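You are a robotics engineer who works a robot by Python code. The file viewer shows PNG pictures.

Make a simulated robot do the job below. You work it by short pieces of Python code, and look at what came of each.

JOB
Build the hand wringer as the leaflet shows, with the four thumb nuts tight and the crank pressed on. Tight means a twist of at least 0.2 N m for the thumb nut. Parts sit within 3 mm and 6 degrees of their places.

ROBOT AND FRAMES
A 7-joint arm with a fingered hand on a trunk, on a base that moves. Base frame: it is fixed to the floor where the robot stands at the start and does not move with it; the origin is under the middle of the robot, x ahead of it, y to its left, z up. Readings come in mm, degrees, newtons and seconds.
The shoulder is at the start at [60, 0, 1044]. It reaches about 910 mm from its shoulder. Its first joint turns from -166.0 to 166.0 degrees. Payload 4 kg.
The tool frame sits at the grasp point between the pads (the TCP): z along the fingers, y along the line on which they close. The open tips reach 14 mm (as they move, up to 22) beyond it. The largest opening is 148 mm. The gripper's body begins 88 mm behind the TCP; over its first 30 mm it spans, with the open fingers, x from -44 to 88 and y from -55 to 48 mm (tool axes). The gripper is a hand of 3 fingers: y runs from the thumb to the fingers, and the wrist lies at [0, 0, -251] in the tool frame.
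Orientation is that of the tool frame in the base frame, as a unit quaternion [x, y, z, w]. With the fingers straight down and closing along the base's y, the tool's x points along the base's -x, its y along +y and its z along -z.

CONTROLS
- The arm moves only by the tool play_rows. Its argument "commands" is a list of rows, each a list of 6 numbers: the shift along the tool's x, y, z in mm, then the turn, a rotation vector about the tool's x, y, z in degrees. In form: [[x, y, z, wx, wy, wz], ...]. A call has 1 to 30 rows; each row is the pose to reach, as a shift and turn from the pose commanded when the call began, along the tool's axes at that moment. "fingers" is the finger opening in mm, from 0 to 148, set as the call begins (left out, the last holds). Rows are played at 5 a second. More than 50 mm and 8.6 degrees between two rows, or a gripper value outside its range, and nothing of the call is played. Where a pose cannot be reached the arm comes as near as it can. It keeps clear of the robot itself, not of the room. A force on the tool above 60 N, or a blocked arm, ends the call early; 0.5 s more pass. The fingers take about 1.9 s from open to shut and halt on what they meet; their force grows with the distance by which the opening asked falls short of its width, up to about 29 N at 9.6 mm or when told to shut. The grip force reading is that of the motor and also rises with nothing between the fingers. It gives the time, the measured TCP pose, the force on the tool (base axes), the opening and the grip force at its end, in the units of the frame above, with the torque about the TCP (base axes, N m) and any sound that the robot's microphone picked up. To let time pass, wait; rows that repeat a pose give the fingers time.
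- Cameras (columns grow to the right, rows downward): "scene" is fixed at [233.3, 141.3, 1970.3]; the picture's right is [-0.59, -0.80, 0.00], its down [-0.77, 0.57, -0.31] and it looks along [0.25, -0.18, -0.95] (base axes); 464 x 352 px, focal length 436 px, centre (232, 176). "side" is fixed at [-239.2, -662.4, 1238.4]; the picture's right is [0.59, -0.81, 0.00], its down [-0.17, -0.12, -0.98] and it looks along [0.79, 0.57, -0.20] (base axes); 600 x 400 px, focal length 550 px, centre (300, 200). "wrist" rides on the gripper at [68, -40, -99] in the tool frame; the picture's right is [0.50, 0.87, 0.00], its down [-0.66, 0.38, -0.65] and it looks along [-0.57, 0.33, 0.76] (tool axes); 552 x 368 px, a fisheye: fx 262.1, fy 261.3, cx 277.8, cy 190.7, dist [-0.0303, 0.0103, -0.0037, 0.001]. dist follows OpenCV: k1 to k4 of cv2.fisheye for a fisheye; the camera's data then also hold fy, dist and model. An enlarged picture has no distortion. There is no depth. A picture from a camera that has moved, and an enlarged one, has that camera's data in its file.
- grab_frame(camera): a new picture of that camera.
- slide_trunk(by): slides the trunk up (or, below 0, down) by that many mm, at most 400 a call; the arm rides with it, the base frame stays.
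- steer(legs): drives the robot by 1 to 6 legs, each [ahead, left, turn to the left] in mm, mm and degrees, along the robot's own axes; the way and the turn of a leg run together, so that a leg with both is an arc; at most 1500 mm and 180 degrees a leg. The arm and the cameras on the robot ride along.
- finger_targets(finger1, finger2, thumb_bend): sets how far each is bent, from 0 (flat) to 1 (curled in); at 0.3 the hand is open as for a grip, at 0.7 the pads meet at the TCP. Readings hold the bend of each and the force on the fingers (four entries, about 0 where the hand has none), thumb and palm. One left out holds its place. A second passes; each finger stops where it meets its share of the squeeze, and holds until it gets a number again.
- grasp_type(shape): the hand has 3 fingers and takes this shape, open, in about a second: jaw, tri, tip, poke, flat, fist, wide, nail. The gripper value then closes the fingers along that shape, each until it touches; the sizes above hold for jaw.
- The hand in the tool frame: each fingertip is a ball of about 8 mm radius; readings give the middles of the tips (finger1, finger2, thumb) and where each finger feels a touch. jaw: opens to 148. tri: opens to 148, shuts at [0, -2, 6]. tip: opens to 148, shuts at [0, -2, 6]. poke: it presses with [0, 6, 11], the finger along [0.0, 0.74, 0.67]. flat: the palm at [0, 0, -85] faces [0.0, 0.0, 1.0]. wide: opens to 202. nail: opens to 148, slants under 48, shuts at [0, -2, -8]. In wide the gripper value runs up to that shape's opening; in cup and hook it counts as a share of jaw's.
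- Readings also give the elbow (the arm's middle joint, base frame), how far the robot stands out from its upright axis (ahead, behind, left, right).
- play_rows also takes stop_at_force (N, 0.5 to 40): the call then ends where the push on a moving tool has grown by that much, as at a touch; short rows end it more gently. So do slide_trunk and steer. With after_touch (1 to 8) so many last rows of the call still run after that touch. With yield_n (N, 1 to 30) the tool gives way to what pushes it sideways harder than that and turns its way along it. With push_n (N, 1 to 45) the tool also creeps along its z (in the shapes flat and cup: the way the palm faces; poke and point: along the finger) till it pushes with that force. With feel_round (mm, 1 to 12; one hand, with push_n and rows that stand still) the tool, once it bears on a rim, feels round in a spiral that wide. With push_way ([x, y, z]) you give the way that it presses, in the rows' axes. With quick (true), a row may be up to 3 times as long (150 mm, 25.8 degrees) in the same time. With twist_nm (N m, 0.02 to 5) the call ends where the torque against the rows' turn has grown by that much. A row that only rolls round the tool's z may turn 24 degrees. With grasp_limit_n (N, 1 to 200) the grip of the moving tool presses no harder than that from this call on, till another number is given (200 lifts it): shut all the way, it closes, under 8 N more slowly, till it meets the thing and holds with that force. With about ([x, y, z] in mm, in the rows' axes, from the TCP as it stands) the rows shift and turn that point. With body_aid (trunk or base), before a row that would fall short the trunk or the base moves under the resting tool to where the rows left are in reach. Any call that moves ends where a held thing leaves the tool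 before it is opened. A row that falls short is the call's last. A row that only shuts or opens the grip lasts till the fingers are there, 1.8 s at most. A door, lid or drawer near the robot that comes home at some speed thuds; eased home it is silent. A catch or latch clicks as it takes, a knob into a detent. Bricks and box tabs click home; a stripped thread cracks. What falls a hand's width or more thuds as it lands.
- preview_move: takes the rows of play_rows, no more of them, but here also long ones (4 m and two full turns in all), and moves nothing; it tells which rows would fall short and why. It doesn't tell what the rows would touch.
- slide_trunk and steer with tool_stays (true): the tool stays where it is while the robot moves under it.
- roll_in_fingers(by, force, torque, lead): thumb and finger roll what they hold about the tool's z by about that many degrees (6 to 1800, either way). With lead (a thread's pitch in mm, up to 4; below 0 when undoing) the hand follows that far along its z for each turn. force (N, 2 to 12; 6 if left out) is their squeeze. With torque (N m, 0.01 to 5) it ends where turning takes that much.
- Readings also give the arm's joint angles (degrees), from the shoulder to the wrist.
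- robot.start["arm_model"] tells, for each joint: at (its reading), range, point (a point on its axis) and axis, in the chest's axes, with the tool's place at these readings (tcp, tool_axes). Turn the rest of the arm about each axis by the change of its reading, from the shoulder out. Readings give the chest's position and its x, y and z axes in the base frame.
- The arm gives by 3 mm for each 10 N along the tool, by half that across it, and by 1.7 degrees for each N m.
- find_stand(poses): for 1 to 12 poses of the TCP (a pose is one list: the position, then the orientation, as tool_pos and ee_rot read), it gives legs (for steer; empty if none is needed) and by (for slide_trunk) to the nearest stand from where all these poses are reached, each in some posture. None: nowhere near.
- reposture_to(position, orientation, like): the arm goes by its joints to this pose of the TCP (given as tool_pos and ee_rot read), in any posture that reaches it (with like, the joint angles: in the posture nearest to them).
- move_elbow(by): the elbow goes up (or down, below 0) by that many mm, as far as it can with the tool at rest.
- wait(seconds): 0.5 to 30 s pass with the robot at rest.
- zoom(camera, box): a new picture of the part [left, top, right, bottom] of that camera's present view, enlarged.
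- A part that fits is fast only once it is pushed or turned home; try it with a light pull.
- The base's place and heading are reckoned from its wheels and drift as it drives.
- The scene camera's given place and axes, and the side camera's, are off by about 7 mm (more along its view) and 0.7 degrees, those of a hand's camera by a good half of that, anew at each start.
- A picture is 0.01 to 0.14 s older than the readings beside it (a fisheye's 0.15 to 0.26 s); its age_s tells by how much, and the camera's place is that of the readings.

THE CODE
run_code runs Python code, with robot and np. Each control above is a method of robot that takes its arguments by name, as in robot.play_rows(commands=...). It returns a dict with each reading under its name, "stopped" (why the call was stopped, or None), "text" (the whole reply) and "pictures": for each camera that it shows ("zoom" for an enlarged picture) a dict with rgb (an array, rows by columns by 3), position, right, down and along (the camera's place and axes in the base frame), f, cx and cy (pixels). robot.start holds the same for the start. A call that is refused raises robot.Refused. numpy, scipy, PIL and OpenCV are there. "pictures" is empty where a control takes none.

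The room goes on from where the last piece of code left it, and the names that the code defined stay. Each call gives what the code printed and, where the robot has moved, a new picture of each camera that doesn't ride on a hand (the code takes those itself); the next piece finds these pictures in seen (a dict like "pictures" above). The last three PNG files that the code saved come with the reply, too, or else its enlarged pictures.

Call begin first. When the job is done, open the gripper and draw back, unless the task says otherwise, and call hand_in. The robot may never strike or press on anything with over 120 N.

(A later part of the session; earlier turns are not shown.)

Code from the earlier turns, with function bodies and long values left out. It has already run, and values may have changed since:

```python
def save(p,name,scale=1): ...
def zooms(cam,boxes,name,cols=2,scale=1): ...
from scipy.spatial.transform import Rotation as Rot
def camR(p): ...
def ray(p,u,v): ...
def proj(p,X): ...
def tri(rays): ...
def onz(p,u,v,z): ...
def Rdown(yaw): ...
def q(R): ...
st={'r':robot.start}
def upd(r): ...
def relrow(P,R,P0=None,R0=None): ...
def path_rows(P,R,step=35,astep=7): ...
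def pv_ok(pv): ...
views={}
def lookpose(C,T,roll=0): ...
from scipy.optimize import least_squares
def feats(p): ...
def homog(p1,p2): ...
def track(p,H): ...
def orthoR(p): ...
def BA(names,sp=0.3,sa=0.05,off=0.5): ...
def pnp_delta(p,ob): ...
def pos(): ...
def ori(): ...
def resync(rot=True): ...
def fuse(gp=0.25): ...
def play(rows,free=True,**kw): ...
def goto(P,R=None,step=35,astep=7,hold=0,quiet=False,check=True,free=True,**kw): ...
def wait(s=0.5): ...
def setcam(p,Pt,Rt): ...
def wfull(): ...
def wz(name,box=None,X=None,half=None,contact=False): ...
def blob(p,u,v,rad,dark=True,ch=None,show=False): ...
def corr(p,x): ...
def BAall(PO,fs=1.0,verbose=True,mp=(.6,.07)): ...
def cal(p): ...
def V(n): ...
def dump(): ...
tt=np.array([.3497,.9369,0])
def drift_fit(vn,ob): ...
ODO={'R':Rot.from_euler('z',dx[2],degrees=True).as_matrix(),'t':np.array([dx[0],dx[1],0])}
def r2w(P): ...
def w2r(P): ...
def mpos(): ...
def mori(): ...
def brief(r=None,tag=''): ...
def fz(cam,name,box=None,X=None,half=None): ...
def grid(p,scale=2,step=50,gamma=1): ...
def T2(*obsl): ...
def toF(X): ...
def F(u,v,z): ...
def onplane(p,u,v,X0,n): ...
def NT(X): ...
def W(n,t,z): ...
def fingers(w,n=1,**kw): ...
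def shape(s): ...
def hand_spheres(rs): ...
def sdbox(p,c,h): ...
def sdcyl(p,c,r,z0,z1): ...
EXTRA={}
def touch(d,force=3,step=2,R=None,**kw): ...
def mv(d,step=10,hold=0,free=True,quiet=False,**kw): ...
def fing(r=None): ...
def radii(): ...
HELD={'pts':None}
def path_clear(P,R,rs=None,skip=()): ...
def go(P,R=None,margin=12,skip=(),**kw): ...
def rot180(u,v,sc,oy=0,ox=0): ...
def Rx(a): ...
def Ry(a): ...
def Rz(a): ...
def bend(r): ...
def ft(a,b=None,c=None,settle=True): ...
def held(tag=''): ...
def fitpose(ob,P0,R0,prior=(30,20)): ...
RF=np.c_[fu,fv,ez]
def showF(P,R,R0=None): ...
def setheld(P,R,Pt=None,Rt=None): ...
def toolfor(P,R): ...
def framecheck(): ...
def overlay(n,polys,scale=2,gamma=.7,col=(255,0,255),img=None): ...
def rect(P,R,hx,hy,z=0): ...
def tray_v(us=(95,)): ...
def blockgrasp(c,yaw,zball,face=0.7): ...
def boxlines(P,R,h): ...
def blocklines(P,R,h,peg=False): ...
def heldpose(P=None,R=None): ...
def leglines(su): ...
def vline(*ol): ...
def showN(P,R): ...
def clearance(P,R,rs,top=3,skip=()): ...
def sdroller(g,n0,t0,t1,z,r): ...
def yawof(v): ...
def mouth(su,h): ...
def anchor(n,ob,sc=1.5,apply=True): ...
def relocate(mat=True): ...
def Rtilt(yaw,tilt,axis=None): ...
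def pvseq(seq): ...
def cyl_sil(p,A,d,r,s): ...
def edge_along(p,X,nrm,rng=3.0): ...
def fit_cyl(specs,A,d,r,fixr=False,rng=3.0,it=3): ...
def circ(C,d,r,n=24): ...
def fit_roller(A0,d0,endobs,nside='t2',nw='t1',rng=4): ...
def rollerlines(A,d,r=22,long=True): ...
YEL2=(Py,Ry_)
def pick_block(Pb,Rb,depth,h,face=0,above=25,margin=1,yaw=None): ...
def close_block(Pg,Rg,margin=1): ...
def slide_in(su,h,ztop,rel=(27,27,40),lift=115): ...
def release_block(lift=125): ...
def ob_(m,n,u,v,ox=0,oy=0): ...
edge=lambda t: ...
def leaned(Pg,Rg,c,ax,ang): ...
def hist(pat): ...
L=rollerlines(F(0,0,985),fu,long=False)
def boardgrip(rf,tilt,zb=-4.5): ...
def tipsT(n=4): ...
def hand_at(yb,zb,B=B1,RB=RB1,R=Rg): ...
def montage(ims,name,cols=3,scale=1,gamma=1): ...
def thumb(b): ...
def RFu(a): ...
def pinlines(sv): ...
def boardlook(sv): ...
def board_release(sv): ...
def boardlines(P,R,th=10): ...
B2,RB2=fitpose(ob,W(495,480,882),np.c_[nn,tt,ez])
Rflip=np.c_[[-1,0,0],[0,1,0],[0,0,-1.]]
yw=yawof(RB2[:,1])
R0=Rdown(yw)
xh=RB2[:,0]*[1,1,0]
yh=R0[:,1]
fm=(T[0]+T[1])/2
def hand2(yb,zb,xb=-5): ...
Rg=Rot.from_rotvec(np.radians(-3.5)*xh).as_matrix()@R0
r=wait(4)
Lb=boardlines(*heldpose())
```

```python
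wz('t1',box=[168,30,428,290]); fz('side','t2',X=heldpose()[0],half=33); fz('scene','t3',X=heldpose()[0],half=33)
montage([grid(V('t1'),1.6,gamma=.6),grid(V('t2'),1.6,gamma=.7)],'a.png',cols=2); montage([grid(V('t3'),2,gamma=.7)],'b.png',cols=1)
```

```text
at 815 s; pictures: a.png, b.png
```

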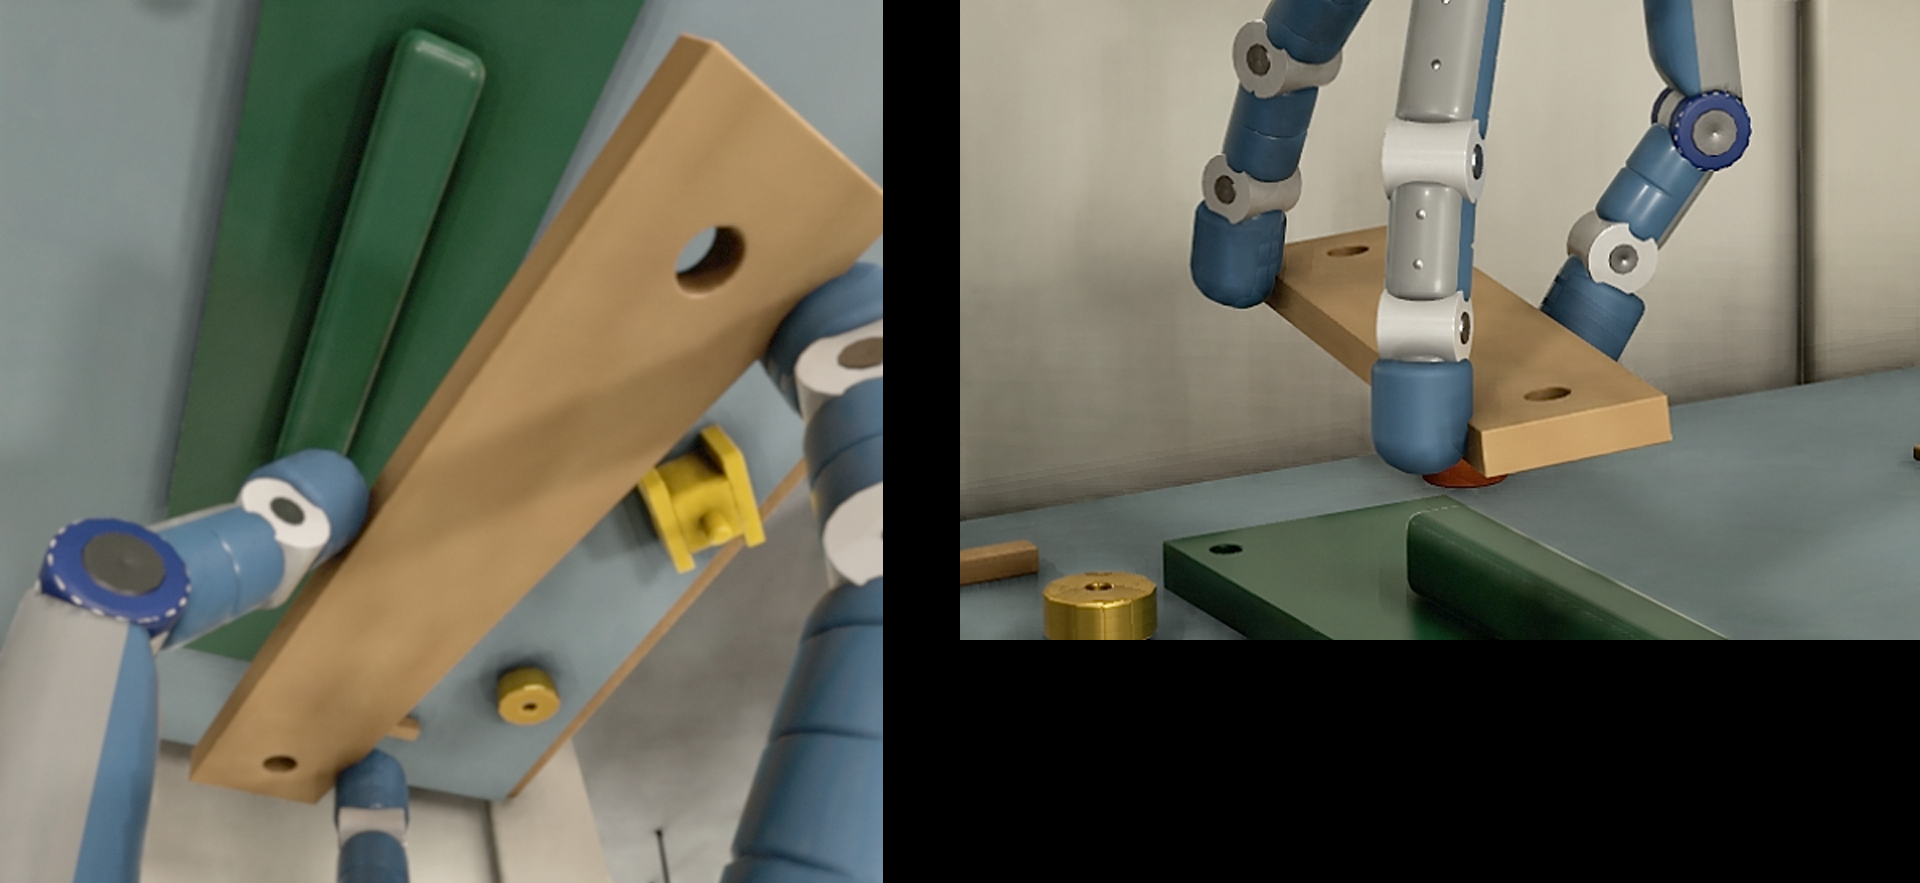

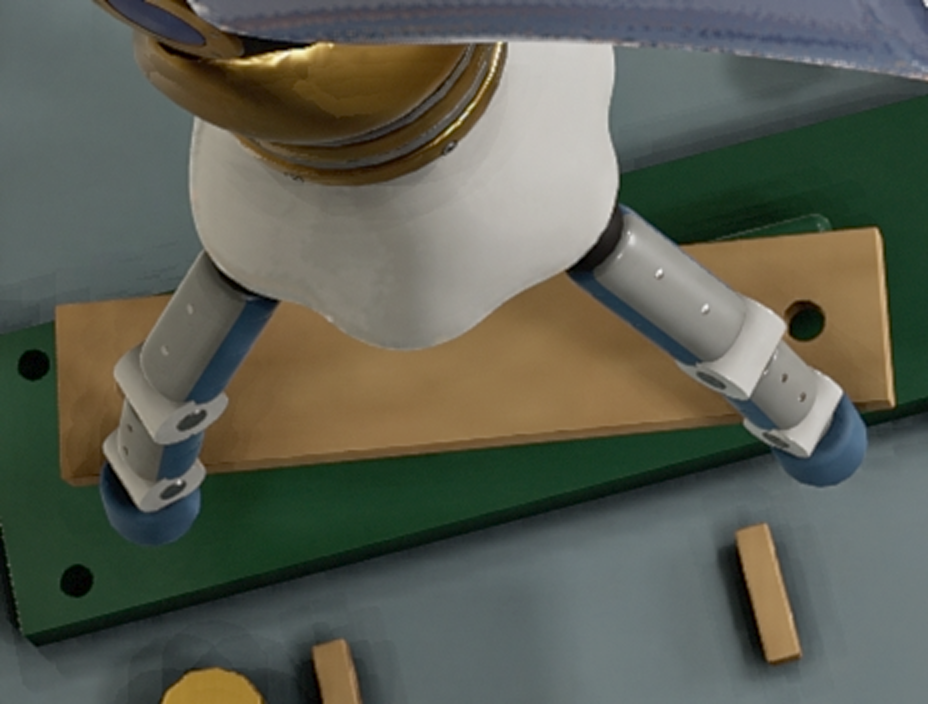

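```python
ob=[(m,'t1',u,v,1.6) for m,u,v in(([-75,0,0],711,261),([75,0,0],280,764),([-93,-20,0],715,41),([-93,-20,-10],684,35),([93,-20,0],193,781),([93,20,0],317,802))]
ob+=[(m,'t2',u-960,v,1.6) for m,u,v in(([-75,0,0],1547,394),([75,0,0],1348,251),([-93,20,0],1483,431),([-93,20,-10],1487,476),([-93,-20,0],1666,395),([-93,-20,-10],1671,439))]
ob+=[(m,'t3',u,v,2) for m,u,v in(([-75,0,0],805,320),([-93,-20,0],876,228),([-93,20,0],889,399),([93,-20,0],56,306),([93,20,0],62,476))]
Pb,Rb=fitpose(ob,*heldpose()); print(Pb-heldpose()[0],pos()-mpos()); setheld(Pb,Rb,0.5*(pos()+mpos()),ori()); print(HELD['p'],np.degrees(Rot.from_matrix(Rflip.T@HELD['R']).as_rotvec()))
RBk=lambda a=0: RFu(a)@Rz(180)
for a in(0,2,-2):
    print(a,[clearance(*toolfor(F(0,57.8,z),RBk(a)),radii(),2) for z in(975,968,960,955)])
seq=[toolfor(F(-250,40,1110),RBk()),toolfor(F(0,70,1110),RBk()),toolfor(F(0,70,985),RBk()),toolfor(F(0,58,955),RBk())]
print(pvseq(seq)['text'][:300]); print([clearance(*s,radii(),2) for s in seq])
```

```text
fit residuals [0.2 0.4 0.4 1.1 1.7 0.7 0.5 0.9 0.7 0.6 0.5 0.2 0.1 0.5 0.6 0.4 1.3]
[-0.7 -0.7  1.9] [ 0.1  0.2 -0.2]
[-4.4 15.6  0.8] [-5.3  1.   1.2]
0 [[(2.3, 'blueF', 2), (13.1, 'creamF', 2)], [(3.3, 'blueF', 2), (8.5, 'creamF', 2)], [(4.2, 'creamF', 2), (4.8, 'blueF', 1)], [(2.3, 'creamF', 2), (5.7, 'blueF', 1)]]
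2 [[(2.2, 'blueF', 2), (12.6, 'creamF', 2)], [(3.0, 'blueF', 1), (8.1, 'creamF', 2)], [(4.0, 'creamF', 2), (4.3, 'blueF', 1)], [(2.2, 'creamF', 2), (5.1, 'blueF', 1)]]
-2 [[(2.3, 'blueF', 2), (13.7, 'creamF', 2)], [(3.6, 'blueF', 2), (9.0, 'creamF', 2)], [(4.6, 'creamF', 2), (5.3, 'blueF', 1)], [(2.5, 'creamF', 2), (6.4, 'blueF', 1)]]
would fall short: row 2, 3, 4 (row 2: joint 6, 7 at its end (1 is at the shoulder); short by 52.0 mm and 0.0 degrees; another posture of the arm reaches the last pose; with body_aid the robot looks for a place from which the rows are in reach)
fingertips at the last pose, as now bent (base frame): [
[[(60.6, 'stud-1+1', 2), (69.9, 'stud-1-1', 2)], [(60.5, 'stud+1+1', 2), (66.4, 'stud-1+1', 12)], [(13.0, 'blueF', 2), (17.5, 'post+1+1', 2)], [(2.5, 'creamF', 2), (5.9, 'blueF', 1)]]
at 815 s; pictures: scene, side
```

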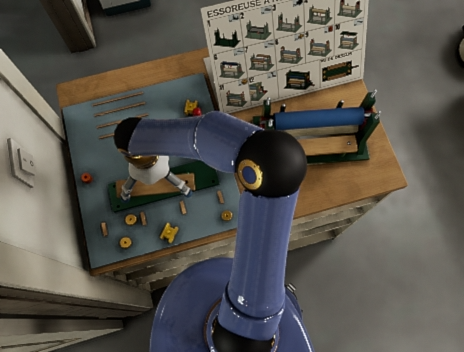

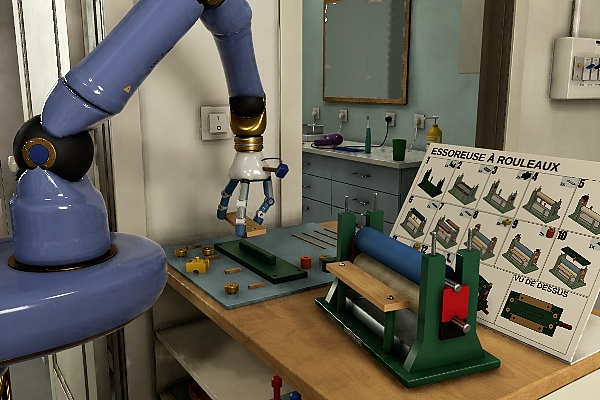

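```python
am=robot.start['arm_model']; print([ (j['range']) for j in am['joints']] if isinstance(am,dict) and 'joints' in am else am)
Pq=W(560,280,1100)
base=[(Pq,Rdown(148)),(Pq,Rdown(60)),(Pq,Rdown(-30)),(Pq,Rdown(-120))]
seq=[(W(600,150,1110),Rdown(-170)),(F(-100,60,1110),Rdown(-195)),toolfor(F(0,70,1110),RBk()),toolfor(F(0,70,985),RBk()),toolfor(F(0,58,955),RBk())]
print(pvseq(base+seq)['text'][:400])
```

```text
{'at': [6.88, -14.32, -36.19, 102.97, -8.4, 88.69, -132.03], 'range': [[-164.0, 164.0], [-84.0, 118.0], [-147.0, 147.0], [2.0, 147.0], [-164.0, 164.0], [-115.0, 115.0], [-172.0, 172.0]], 'point': [[60.0, 0.0, -161.7], [60.0, 0.0, 0.2], [35.2, 3.0, 98.0], [3.2, -14.9, 333.6], [77.1, -88.6, 367.4], [240.4, -235.8, 362.3], [240.4, -235.8, 292.3]], 'axis': [[0.0, 0.0, -1.0], [0.1198, 0.9928, 0.0], [-0.2455, 0.0296, 0.9689], [0.6646, 0.7328, 0.146], [0.7428, -0.6691, -0.0229], [0.6693, 0.743, 0.0], [0.0, 0.0001, -1.0]], 'slides': [False, False, False, False, False, False, False], 'tcp': [240.4, -235.8, 111.6], 'tool_axes': [[-1.0, -0.0003, 0.0], [-0.0003, 1.0, 0.0001], [0.0, 0.0001, -1.0]]}
would fall short: row 4, 5, 7, 8, 9 (row 4: joint 6, 7 at its end (1 is at the shoulder); short by 1.0 mm and 16.0 degrees; another posture of the arm reaches the last pose; with body_aid the robot looks for a place from which the rows are in reach)
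fingertips at the last pose, as now bent (base frame): [[486.0, -385.0, 952.0], [564.0, -263.0, 956.0], [567.0, -354.0, 946.0]]
at 815 s; pictures: scene, side
```

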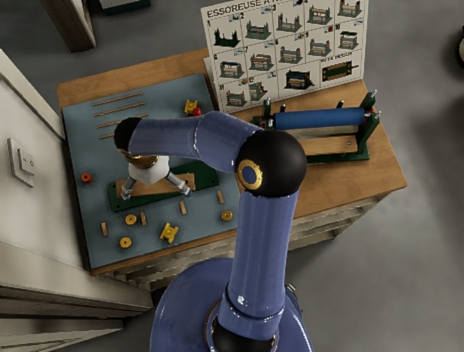

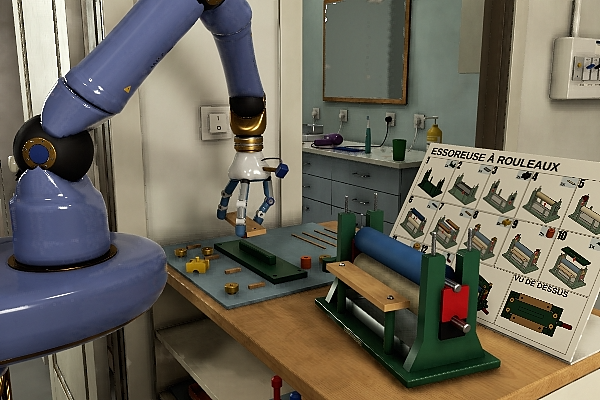

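```python
AM={k:np.array(v,float) for k,v in am.items()}
def fk(q,r=None,allp=False):
    r=r or st['r']; C=np.array(r['chest position']); A=np.array(r['chest axes']).T
    R=np.eye(3); t=np.zeros(3); pts=[]
    for i in range(7):
        pts.append(R@AM['point'][i]+t)
        Q=Rot.from_rotvec(np.radians(q[i]-AM['at'][i])*AM['axis'][i]).as_matrix(); t=t+R@(AM['point'][i]-Q@AM['point'][i]); R=R@Q
    P=r2w(C+A@(R@AM['tcp']+t)); Rt=ODO['R'].T@A@R@AM['tool_axes'].T
    return (P,Rt,[r2w(C+A@p) for p in pts]) if allp else (P,Rt)
q0=np.array(st['r']['joint angles']); P,R,pts=fk(q0,allp=True); print(P-mpos(),np.degrees(Rot.from_matrix(R.T@mori()).as_rotvec()),[NT(p) for p in pts],NT(r2w(st['r']['elbow'])))
def ik(P,R,q0,fix=None,r=None):
    def f(q):
        p,Q=fk(q,r); e=[(p-P)/1,np.degrees(Rot.from_matrix(Q.T@R).as_rotvec())*3,(q-q0)*.002]
        if fix: e.append([q[fix[0]]-fix[1]])
        return np.concatenate(e)
    s=least_squares(f,q0); return s.x,np.abs(s.fun[:6]).max()
Pt,Rt=toolfor(F(0,58,955),RBk())
for j3 in(-60,-40,-20,0,20,40,60,80):
    q,e=ik(Pt,Rt,np.array([50,35,j3,90,-j3/2,60,-180.]),fix=(2,j3)); print(q.round(0),round(e,1),NT(fk(q,allp=True)[2][3]))
```

```text
[ 0.5 -1.5 -0.6] [-0.1 -0.1 -0.1] [array([153.6, 199. , 981.4]), array([ 153.6,  199. , 1143.3]), array([ 205.8,  165.5, 1223. ]), array([ 357. ,  106.1, 1397.5]), array([ 436.1,  166.6, 1351.5]), array([ 539.7,  299.8, 1210.5]), array([ 540.1,  299.4, 1140.5])] [ 356.8  108.1 1395.7]
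[  11.   70.  -60.   54.   53.   84. -224.] 0.0 [ 464.   106.8 1242.3]
[  17.   63.  -40.   54.   34.   78. -217.] 0.0 [ 445.8   84.7 1270.6]
[  25.   59.  -20.   54.   16.   74. -209.] 0.0 [ 425.8   58.  1286.9]
[  34.   58.    0.   54.   -1.   73. -201.] 0.0 [ 405.9   29.3 1292.2]
[  43.   59.   20.   54.  -19.   74. -193.] 0.0 [ 386.9    0.1 1286.9]
[  51.   63.   40.   54.  -36.   78. -185.] 0.0 [ 369.6  -28.5 1270.7]
[  57.   70.   60.   55.  -55.   85. -179.] 0.0 [ 356.   -53.7 1242.4]
[  60.   79.   80.   55.  -74.   94. -174.] 0.0 [ 349.   -71.  1202.7]
at 815 s; pictures: none, as the robot has not moved
```

```python
go(Pq,Rdown(148),step=15); held()
for yw_ in(60,-30,-110):
    go(Pq,Rdown(yw_),astep=6,quiet=True); held(); print(st['r']['joint angles'])
go(W(600,150,1110),Rdown(-160),astep=5,step=15); held(); print(st['r']['joint angles'])
go(F(-100,60,1110),Rdown(-185),astep=4,step=15); held(); print(st['r']['joint angles']); fing()
seq=[toolfor(F(0,70,1110),RBk()),toolfor(F(0,70,985),RBk()),toolfor(F(0,58,955),RBk())]
print(pvseq(seq)['text'][:300])
```

```text
t 817.4 pos [ 622.4   65.9 1099. ] F [ 0.1  0.5 -1.1] T [-0.01, -0.02, 0.0] w 72.4 gf 7.2 elb_nt 299 106 stop None 
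[32.3, 18.5, 52.7, 104.4, -16.4, 64.7, -54.6]
[17.9, 14.8, 34.5, 104.2, -9.4, 63.8, 29.1]
[9.2, 13.5, 23.9, 104.3, -6.1, 63.4, 106.2]
 t 830.1 pos [ 614.2  -68.  1109.4] F [-0.5 -0.2 -0.6] T [0.0, -0.01, 0.03] w 72.3 gf 7.3 elb_nt 286 175 stop None 
[14.2, 17.9, 10.1, 95.3, -3.3, 67.0, 136.1]
 t 833.3 pos [ 600.3 -256.5 1109. ] F [0.6 0.1 0. ] T [0.02, -0.01, 0.01] w 72.3 gf 6.9 elb_nt 357 106 stop None 
[26.0, 35.6, 2.2, 67.2, -1.3, 77.2, 140.4]
   w 72.3 gf 6.9 ff [3.7, 3.3, 0.1, 0.0, 6.7, 0.1] tips [[71.1, 40.5, 5.8], [-75.0, 43.2, 3.6], [-0.7, -10.6, 6.7]] touch [[69.8, 32.9, 0.6], [-74.6, 37.4, 2.9], [-0.7, -5.2, 7.2]] F [0.6, 0.1, 0.0]
every row is in reach
fingertips at the last pose, as now bent (base frame): [[486.0, -386.0, 952.0], [564.0, -262.0, 956.0], [567.0, -354.0, 946.0]]
at 833 s; pictures: scene, side
```

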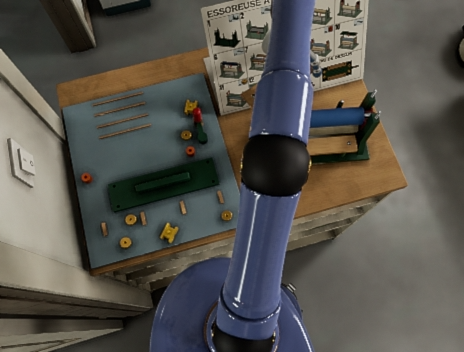

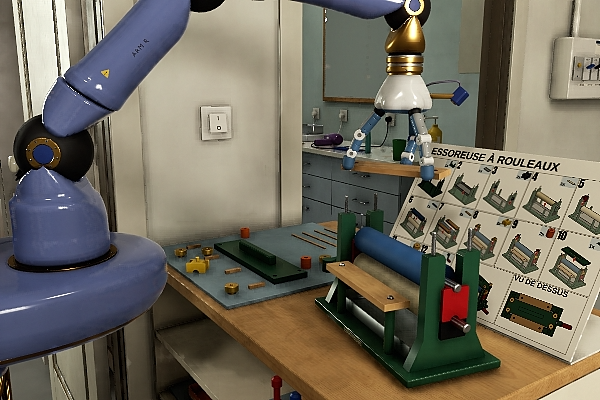

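```python
go(*toolfor(F(0,70,1110),RBk()),step=15,astep=4); held()
go(*toolfor(F(0,70,985),RBk()),step=8,margin=5,stop_at_force=3); held(); r=wait(); print(r['joint angles']); fing(r)
wz('t1',box=[168,30,428,290]); fz('side','t2',X=heldpose()[0],half=42); fz('scene','t3',X=heldpose()[0],half=35)
Lb=boardlines(*heldpose(0.5*(pos()+mpos()),ori()))
ov=lambda n,s:overlay(n,pinlines(1),scale=s,col=(0,255,255),img=overlay(n,Lb,scale=s))
montage([ov('t1',1.6),ov('t2',1.6)],'a.png',cols=2); montage([ov('t3',2)],'b.png',cols=1)
```

```text
t 835.4 pos [ 565.  -357.6 1109.8] F [-0.6  0.1  0.2] T [-0.04, -0.03, 0.01] w 71.9 gf 6.8 elb_nt 417 34 stop None 
 t 840.8 pos [ 563.8 -358.8  984.1] F [ 0.3 -0.6 -0.4] T [0.01, -0.02, 0.0] w 71.9 gf 5.8 elb_nt 412 36 stop None 
[33.0, 59.0, -1.5, 46.2, 0.5, 80.0, 158.5]
   w 71.9 gf 6.7 ff [3.6, 3.1, 0.0, 0.0, 6.6, 0.0] tips [[71.1, 40.5, 5.8], [-75.0, 43.2, 3.6], [-0.7, -10.6, 6.7]] touch [[69.6, 33.7, 1.2], [-75.1, 37.1, 3.1], [0.6, -4.8, 7.2]] F [-0.34, 0.25, -0.55]
at 841 s; pictures: scene, side, a.png, b.png
```

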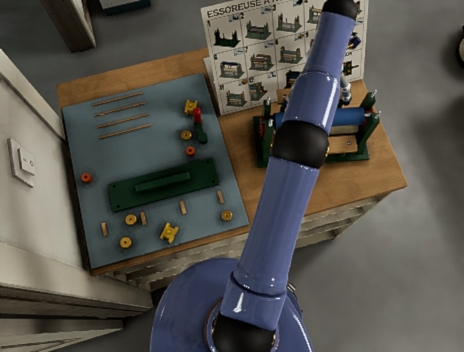

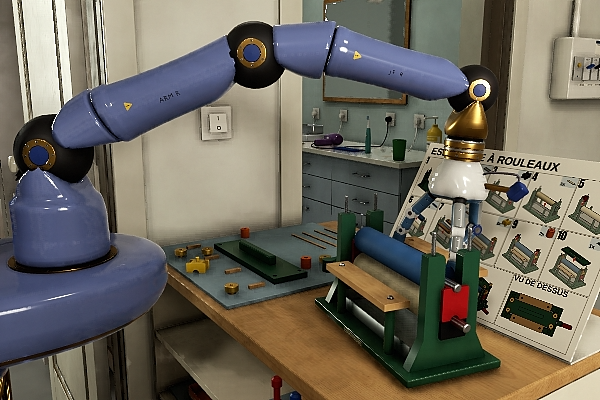

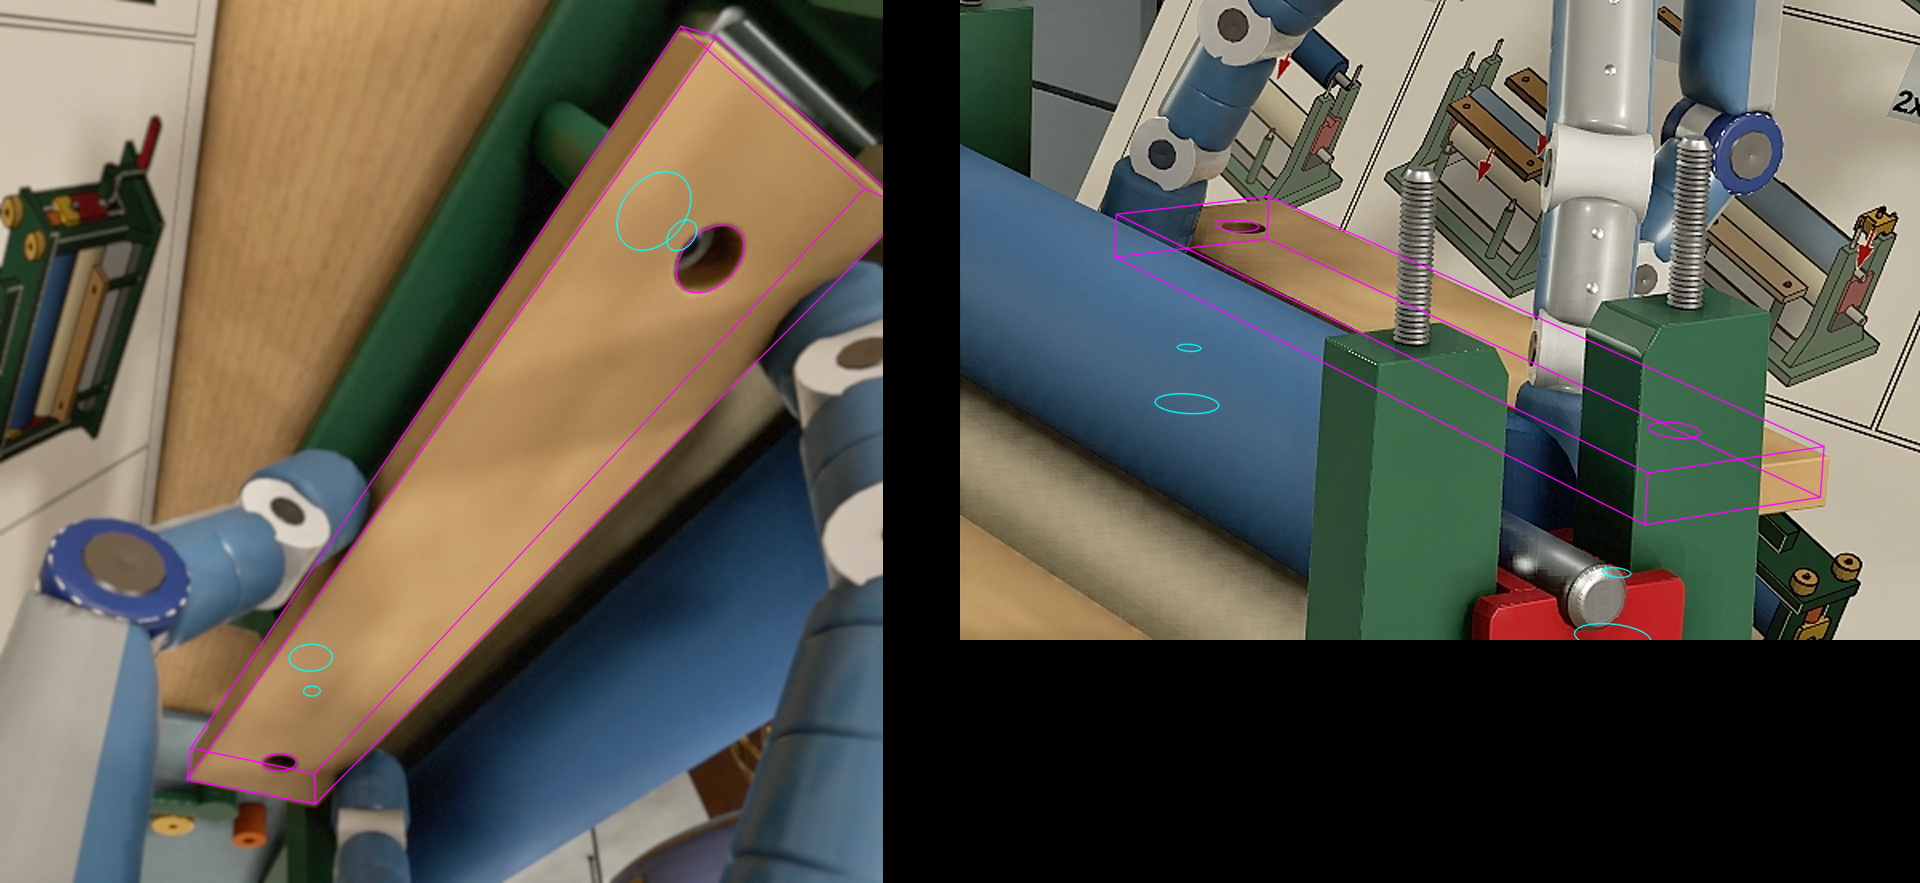

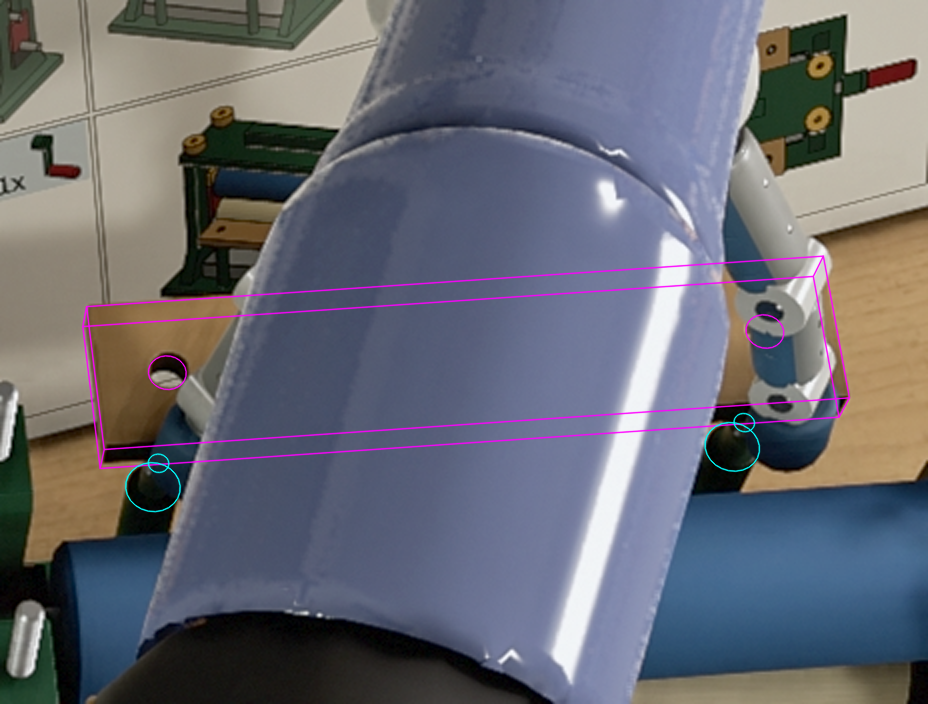

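```python
ob=[(m,'t1',u,v,1.6) for m,u,v in(([-75,0,0],711,261),([75,0,0],280,764),([-93,-20,0],715,41),([-93,-20,-10],684,35),([93,-20,0],193,781),([93,20,0],317,802))]
ob+=[(m,'t2',u-960,v,1.6) for m,u,v in(([75,0,0],1242,229),([93,-20,0],1273,202),([-93,-20,0],1828,457),([-93,-20,-10],1826,507))]
ob+=[(m,'t3',u,v,2) for m,u,v in(([75,0,0],169,370),([93,-20,0],90,304),([93,20,0],105,448))]
Pb,Rb=fitpose(ob,*heldpose()); showF(Pb,Rb,RBk()); print(toF(pos())-toF(mpos())); setheld(Pb,Rb,0.5*(pos()+mpos()),ori())
go(*toolfor(F(0,66,971.5),RBk()),step=4,margin=2,stop_at_force=2.5); held()
r=go(*toolfor(F(0,57.8,970.5),RBk()),step=2,margin=0,stop_at_force=2.5); held(); r=wait(); fing(r); showF(*heldpose(mpos(),ori()),RBk())
def boardlook(sv):
    wz('t1',box=[248,40,408,200]); fz('side','t2',X=F(20,sv*58,960),half=42); fz('scene','t3',X=F(0,sv*58,965),half=33)
    Lb=boardlines(*heldpose(0.5*(pos()+mpos()),ori()))
    ov=lambda n,s:overlay(n,pinlines(sv),scale=s,col=(0,255,255),img=overlay(n,Lb,scale=s))
    montage([ov('t1',1.5),ov('t3',2)],'a.png',cols=2)
boardlook(1)
```

```text
fit residuals [0.8 0.7 0.9 1.3 1.7 0.6 0.8 1.1 0.9 1.2 0.6 0.6 0.4]
  in frame [  1.   68.5 984.5] turn about u,v,z [-0.43, 0.38, -0.19]
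[-0.5  1.5 -0.3]
 t 842.6 pos [ 562.1 -358.8  970.9] F [-0.5  0.2  0.3] T [0.0, -0.02, 0.0] w 71.9 gf 6.0 elb_nt 410 37 stop None 
 t 843.9 pos [ 556.9 -353.4  972.3] F [ 0.5  1.2 -1. ] T [0.0, -0.01, 0.02] w 71.9 gf 6.4 elb_nt 405 40 stop None 
   w 71.9 gf 7.0 ff [3.6, 3.1, 0.1, 0.1, 6.7, 0.1] tips [[71.1, 40.5, 5.8], [-75.0, 43.2, 3.6], [-0.7, -10.6, 6.7]] touch [[70.3, 33.7, 1.0], [-74.4, 36.7, 3.5], [0.3, -4.9, 6.8]] F [0.53, 0.0, -0.45]
  in frame [  0.2  59.1 972.2] turn about u,v,z [0.01, 0.0, 0.0]
at 844 s; pictures: scene, side, a.png
```

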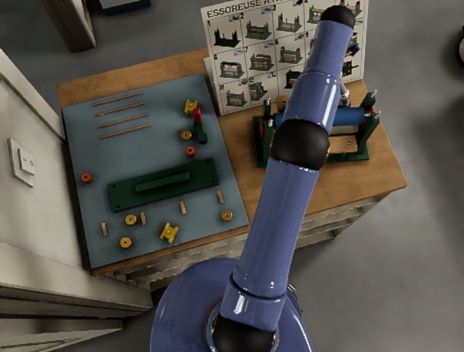

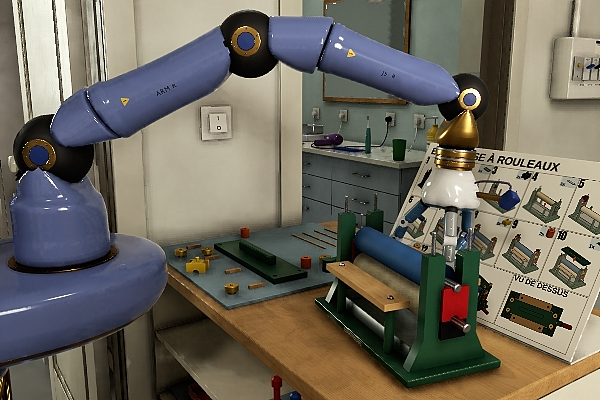

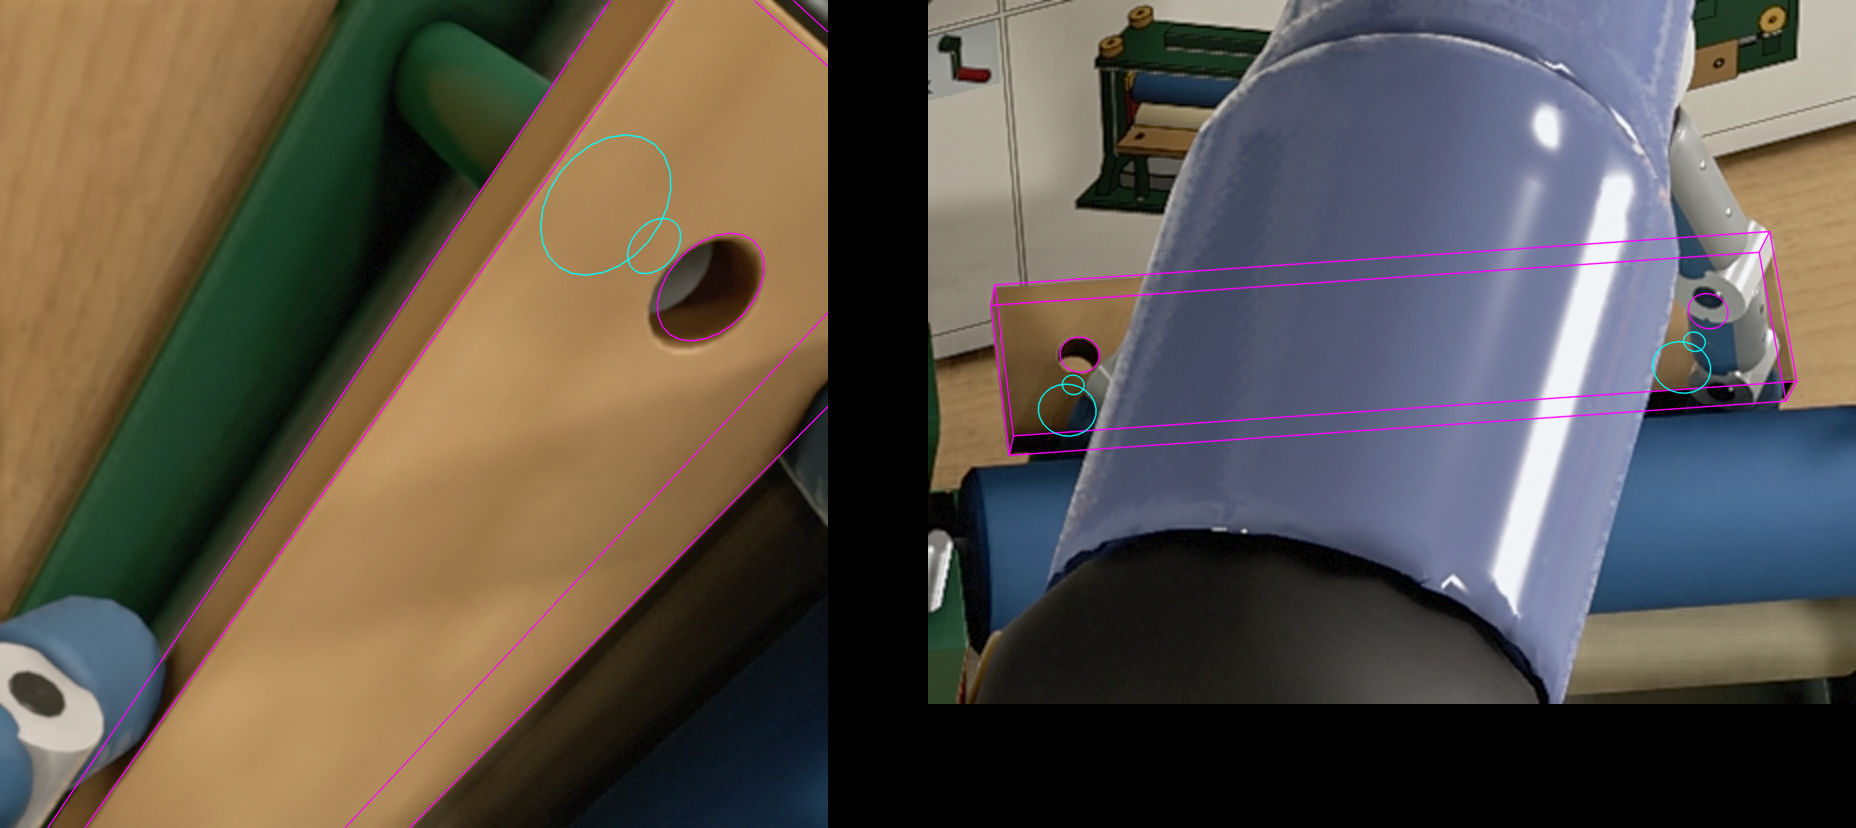

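```python
go(*toolfor(F(0.3,57.4,969.5),RBk()),step=1,margin=0,stop_at_force=2.5,free=False)
r=go(*toolfor(F(0.3,57.4,961),RBk()),step=.8,margin=0,stop_at_force=2,free=False); r=wait(); fing(r); showF(*heldpose(mpos(),ori()),RBk())
if np.linalg.norm(r['mean force'])<1.6:
    r=go(*toolfor(F(0.3,57.4,955.3),RBk()),step=.8,margin=-1,stop_at_force=2,free=False); r=wait(); fing(r); showF(*heldpose(mpos(),ori()),RBk())
boardlook(1)
```

```text
t 845.1 pos [ 556.5 -354.   969.3] F [-0.9 -0.7  0.1] T [-0.01, 0.01, 0.0] w 71.9 gf 6.5 elb_nt 403 42 stop None 
 t 847.6 pos [ 557.  -353.5  960.1] F [-0.3  0.3  0.4] T [0.02, -0.03, 0.03] w 71.9 gf 6.5 elb_nt 406 40 stop None 
   w 71.9 gf 7.2 ff [3.6, 3.1, 0.0, 0.1, 6.6, 0.0] tips [[71.1, 40.5, 5.8], [-75.0, 43.2, 3.6], [-0.7, -10.6, 6.7]] touch [[69.8, 34.2, 1.0], [-75.1, 36.9, 2.9], [-0.1, -5.0, 6.9]] F [-0.27, -0.71, -0.4]
  in frame [  0.2  59.  960.1] turn about u,v,z [-0.0, 0.0, -0.0]
 t 850.0 pos [ 556.2 -352.8  954.7] F [-0.9  0.6  0.8] T [0.03, 0.0, -0.02] w 71.9 gf 7.1 elb_nt 409 38 stop None 
   w 71.9 gf 6.1 ff [3.8, 3.3, 0.0, 0.1, 6.8, 0.0] tips [[71.1, 40.5, 5.8], [-75.0, 43.2, 3.6], [-0.7, -10.6, 6.7]] touch [[69.5, 34.0, 0.5], [-75.2, 36.9, 2.7], [-0.6, -5.4, 6.7]] F [-0.27, 0.03, 0.77]
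  in frame [  0.2  58.1 954.7] turn about u,v,z [-0.0, 0.0, -0.0]
at 851 s; pictures: scene, side, a.png
```

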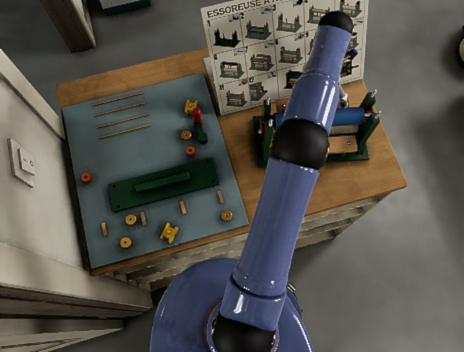

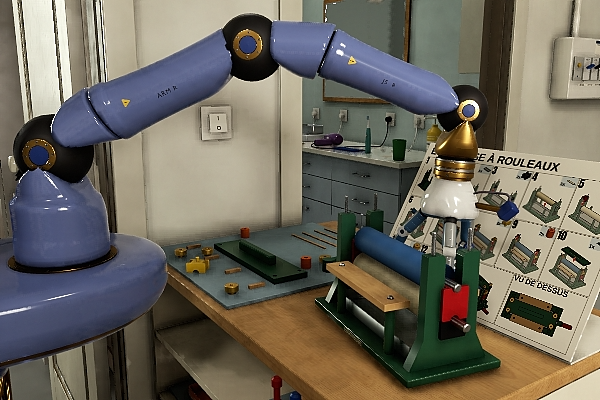

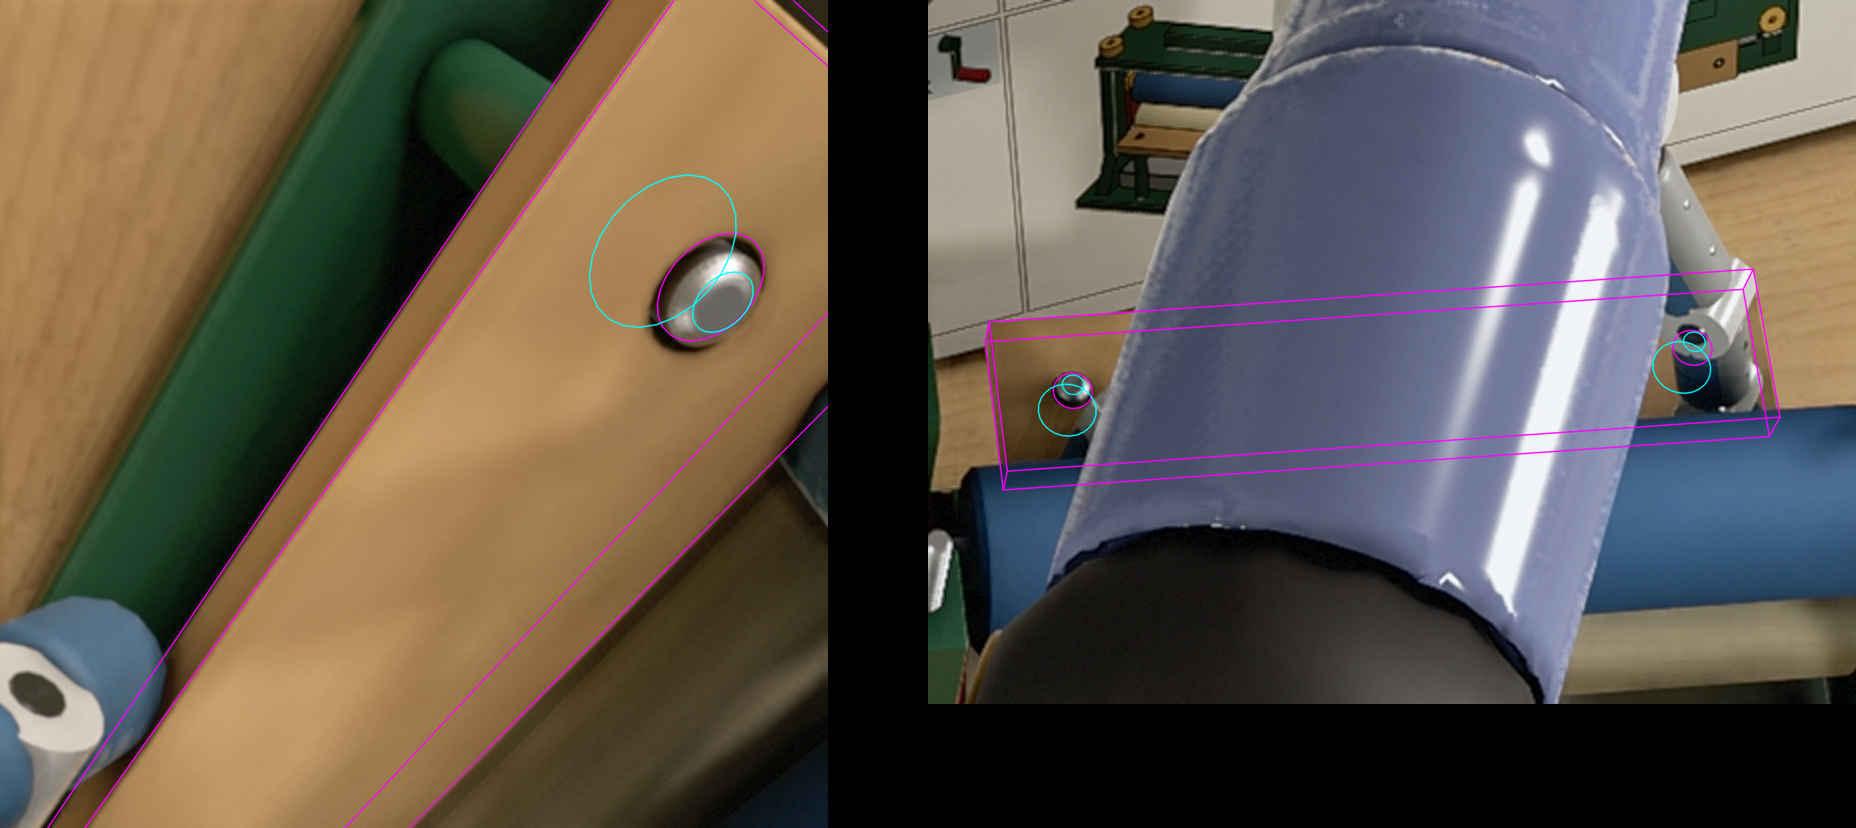

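```python
board_release(1)
EXTRA['boardFb']=lambda f,g: sdbox(f,[0,57.8,950],[93,20,5])
r=wait(); wz('t1',box=[168,30,428,290])
go(pos()+[0,0,90],step=20); go(F(-100,40,1110),Rdown(-185)); go(W(600,150,1110),Rdown(-130)); go(W(520,260,1080),Rdown(-60))
fz('scene','t3',X=F(0,0,955),half=45)
L=boardlines(F(0,57.8,955),RF)+boardlines(F(0,-57.8,955),RF)
montage([overlay('t1',L,scale=1.5),overlay('t3',L,scale=2)],'a.png',cols=2); print(st['r']['joint angles'])
```

```text
w 85.4 gf 0.3 ff [0.2, 0.2, 0.0, 0.0, 0.0, 0.0] tips [[75.9, 44.1, 3.1], [-75.4, 43.9, 2.9], [0.3, -22.1, 4.2]] touch None F [0.09, -0.02, -0.22]
[0.1, 0.0, 0.0, 0.1, 0.0, 0.0] [-0.3, -0.7, -0.9]
[0.0, 0.1, 0.1, 0.0, 0.0, 0.0] [0.3, -0.5, 0.5]
[0.0, 0.1, 0.0, 0.0, 0.0, 0.0] [-0.1, 0.0, 0.8]
[0.0, 0.1, 0.0, 0.0, 0.0, 0.0] [-0.4, -0.2, -0.5]
[0.0, 0.1, 0.0, 0.0, 0.0, 0.1] [-1.0, -0.3, 1.2]
Traceback (most recent call last):
  File "code151", line 4, in <module>
    go(pos()+[0,0,90],step=20); go(F(-100,40,1110),Rdown(-185)); go(W(600,150,1110),Rdown(-130)); go(W(520,260,1080),Rdown(-60))
    ~~^^^^^^^^^^^^^^^^^^^^^^^^
  File "code39", line 15, in go
    r=_goto(P,R,**kw)
  File "code15", line 44, in goto
    if not pv_ok(pv): raise RuntimeError('preview: '+pv['text'])
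                      ^^^^^^^^^^^^^^^^^^^^^^^^^^^^^^^^^^^^^^^^^^
RuntimeError: preview: would fall short: row 5 (row 5: the arm is stretched; short by 7.0 mm and 0.0 degrees; no clear posture reaches the last pose from here; it does with the base 100.0 mm ahead and 0.0 to the left; it does with the tool turned by [-8.0, -13.0, 0.0] degrees about the base axes; with body_aid the robot looks for a place from which the rows are in reach)
fingertips at the last pose, as now bent (base frame): [[498.0, -399.0, 1105.0], [581.0, -271.0, 1106.0], [595.0, -370.0, 1099.0]]
at 860 s; pictures: scene, side, 1327_zoom.png
```

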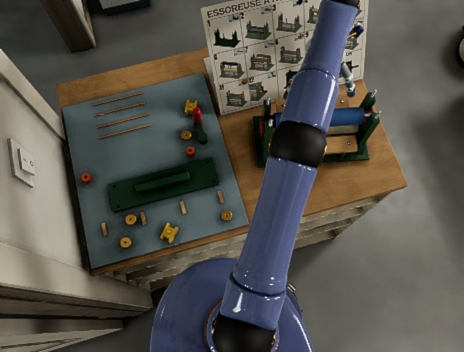

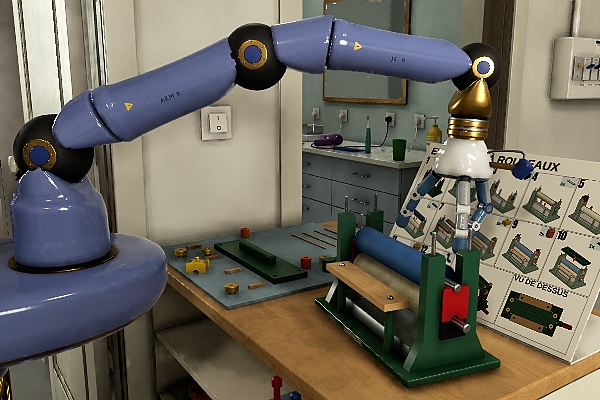

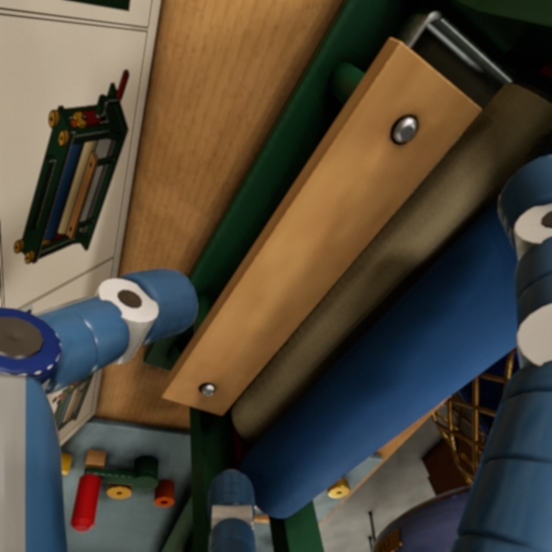

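```python
go(F(0,55,1100),Rdown(148),step=15); go(F(-100,40,1110),Rdown(-185)); go(W(600,150,1110),Rdown(-130)); go(W(520,260,1080),Rdown(-60))
fz('scene','t3',X=F(0,0,955),half=45)
L=boardlines(F(0,57.8,955),RF)+boardlines(F(0,-57.8,955),RF)
montage([overlay('t1',L,scale=1.5),overlay('t3',L,scale=2)],'a.png',cols=2); print(st['r']['joint angles'])
print(YEL2); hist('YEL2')
```

```text
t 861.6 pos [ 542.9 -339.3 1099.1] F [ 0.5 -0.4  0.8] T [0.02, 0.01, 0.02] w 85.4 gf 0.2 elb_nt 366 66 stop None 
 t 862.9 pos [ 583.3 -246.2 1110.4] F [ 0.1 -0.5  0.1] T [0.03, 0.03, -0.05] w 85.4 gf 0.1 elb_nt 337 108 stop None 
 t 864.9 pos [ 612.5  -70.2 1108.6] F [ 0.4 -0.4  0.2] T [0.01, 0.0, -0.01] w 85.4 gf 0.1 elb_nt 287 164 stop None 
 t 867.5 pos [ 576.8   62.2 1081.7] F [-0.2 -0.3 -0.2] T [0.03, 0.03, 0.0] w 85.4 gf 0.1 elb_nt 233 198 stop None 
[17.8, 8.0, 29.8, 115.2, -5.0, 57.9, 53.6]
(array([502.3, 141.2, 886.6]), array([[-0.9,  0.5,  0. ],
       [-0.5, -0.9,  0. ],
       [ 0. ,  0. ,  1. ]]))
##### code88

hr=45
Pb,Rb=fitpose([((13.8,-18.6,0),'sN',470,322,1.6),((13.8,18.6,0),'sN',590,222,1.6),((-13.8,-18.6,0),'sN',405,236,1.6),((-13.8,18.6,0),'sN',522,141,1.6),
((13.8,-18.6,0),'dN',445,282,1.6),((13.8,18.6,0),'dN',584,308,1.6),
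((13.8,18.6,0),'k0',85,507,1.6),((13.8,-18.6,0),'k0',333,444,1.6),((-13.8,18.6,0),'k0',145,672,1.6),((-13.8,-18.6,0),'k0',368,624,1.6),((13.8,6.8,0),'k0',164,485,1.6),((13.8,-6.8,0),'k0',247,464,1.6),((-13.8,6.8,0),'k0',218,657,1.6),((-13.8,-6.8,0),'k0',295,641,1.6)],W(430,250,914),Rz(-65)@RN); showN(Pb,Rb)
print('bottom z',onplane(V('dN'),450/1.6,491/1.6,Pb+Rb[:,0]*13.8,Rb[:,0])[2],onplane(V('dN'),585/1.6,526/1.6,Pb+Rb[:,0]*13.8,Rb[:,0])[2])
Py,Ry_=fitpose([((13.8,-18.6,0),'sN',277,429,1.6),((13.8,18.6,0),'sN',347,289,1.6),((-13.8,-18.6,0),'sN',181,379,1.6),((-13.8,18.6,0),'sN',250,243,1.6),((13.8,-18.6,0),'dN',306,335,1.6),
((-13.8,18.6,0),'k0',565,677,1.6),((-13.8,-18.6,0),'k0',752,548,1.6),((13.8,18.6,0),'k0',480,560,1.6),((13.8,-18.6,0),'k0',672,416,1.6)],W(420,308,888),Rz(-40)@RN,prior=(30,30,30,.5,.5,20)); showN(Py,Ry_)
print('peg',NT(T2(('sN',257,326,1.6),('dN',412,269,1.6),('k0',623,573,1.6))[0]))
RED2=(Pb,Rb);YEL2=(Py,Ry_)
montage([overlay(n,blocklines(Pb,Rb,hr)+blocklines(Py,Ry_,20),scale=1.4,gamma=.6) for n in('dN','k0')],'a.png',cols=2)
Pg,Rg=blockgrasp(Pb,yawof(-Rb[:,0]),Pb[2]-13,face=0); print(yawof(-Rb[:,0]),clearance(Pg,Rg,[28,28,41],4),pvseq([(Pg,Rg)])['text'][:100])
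at 867 s; pictures: scene, side, a.png
```

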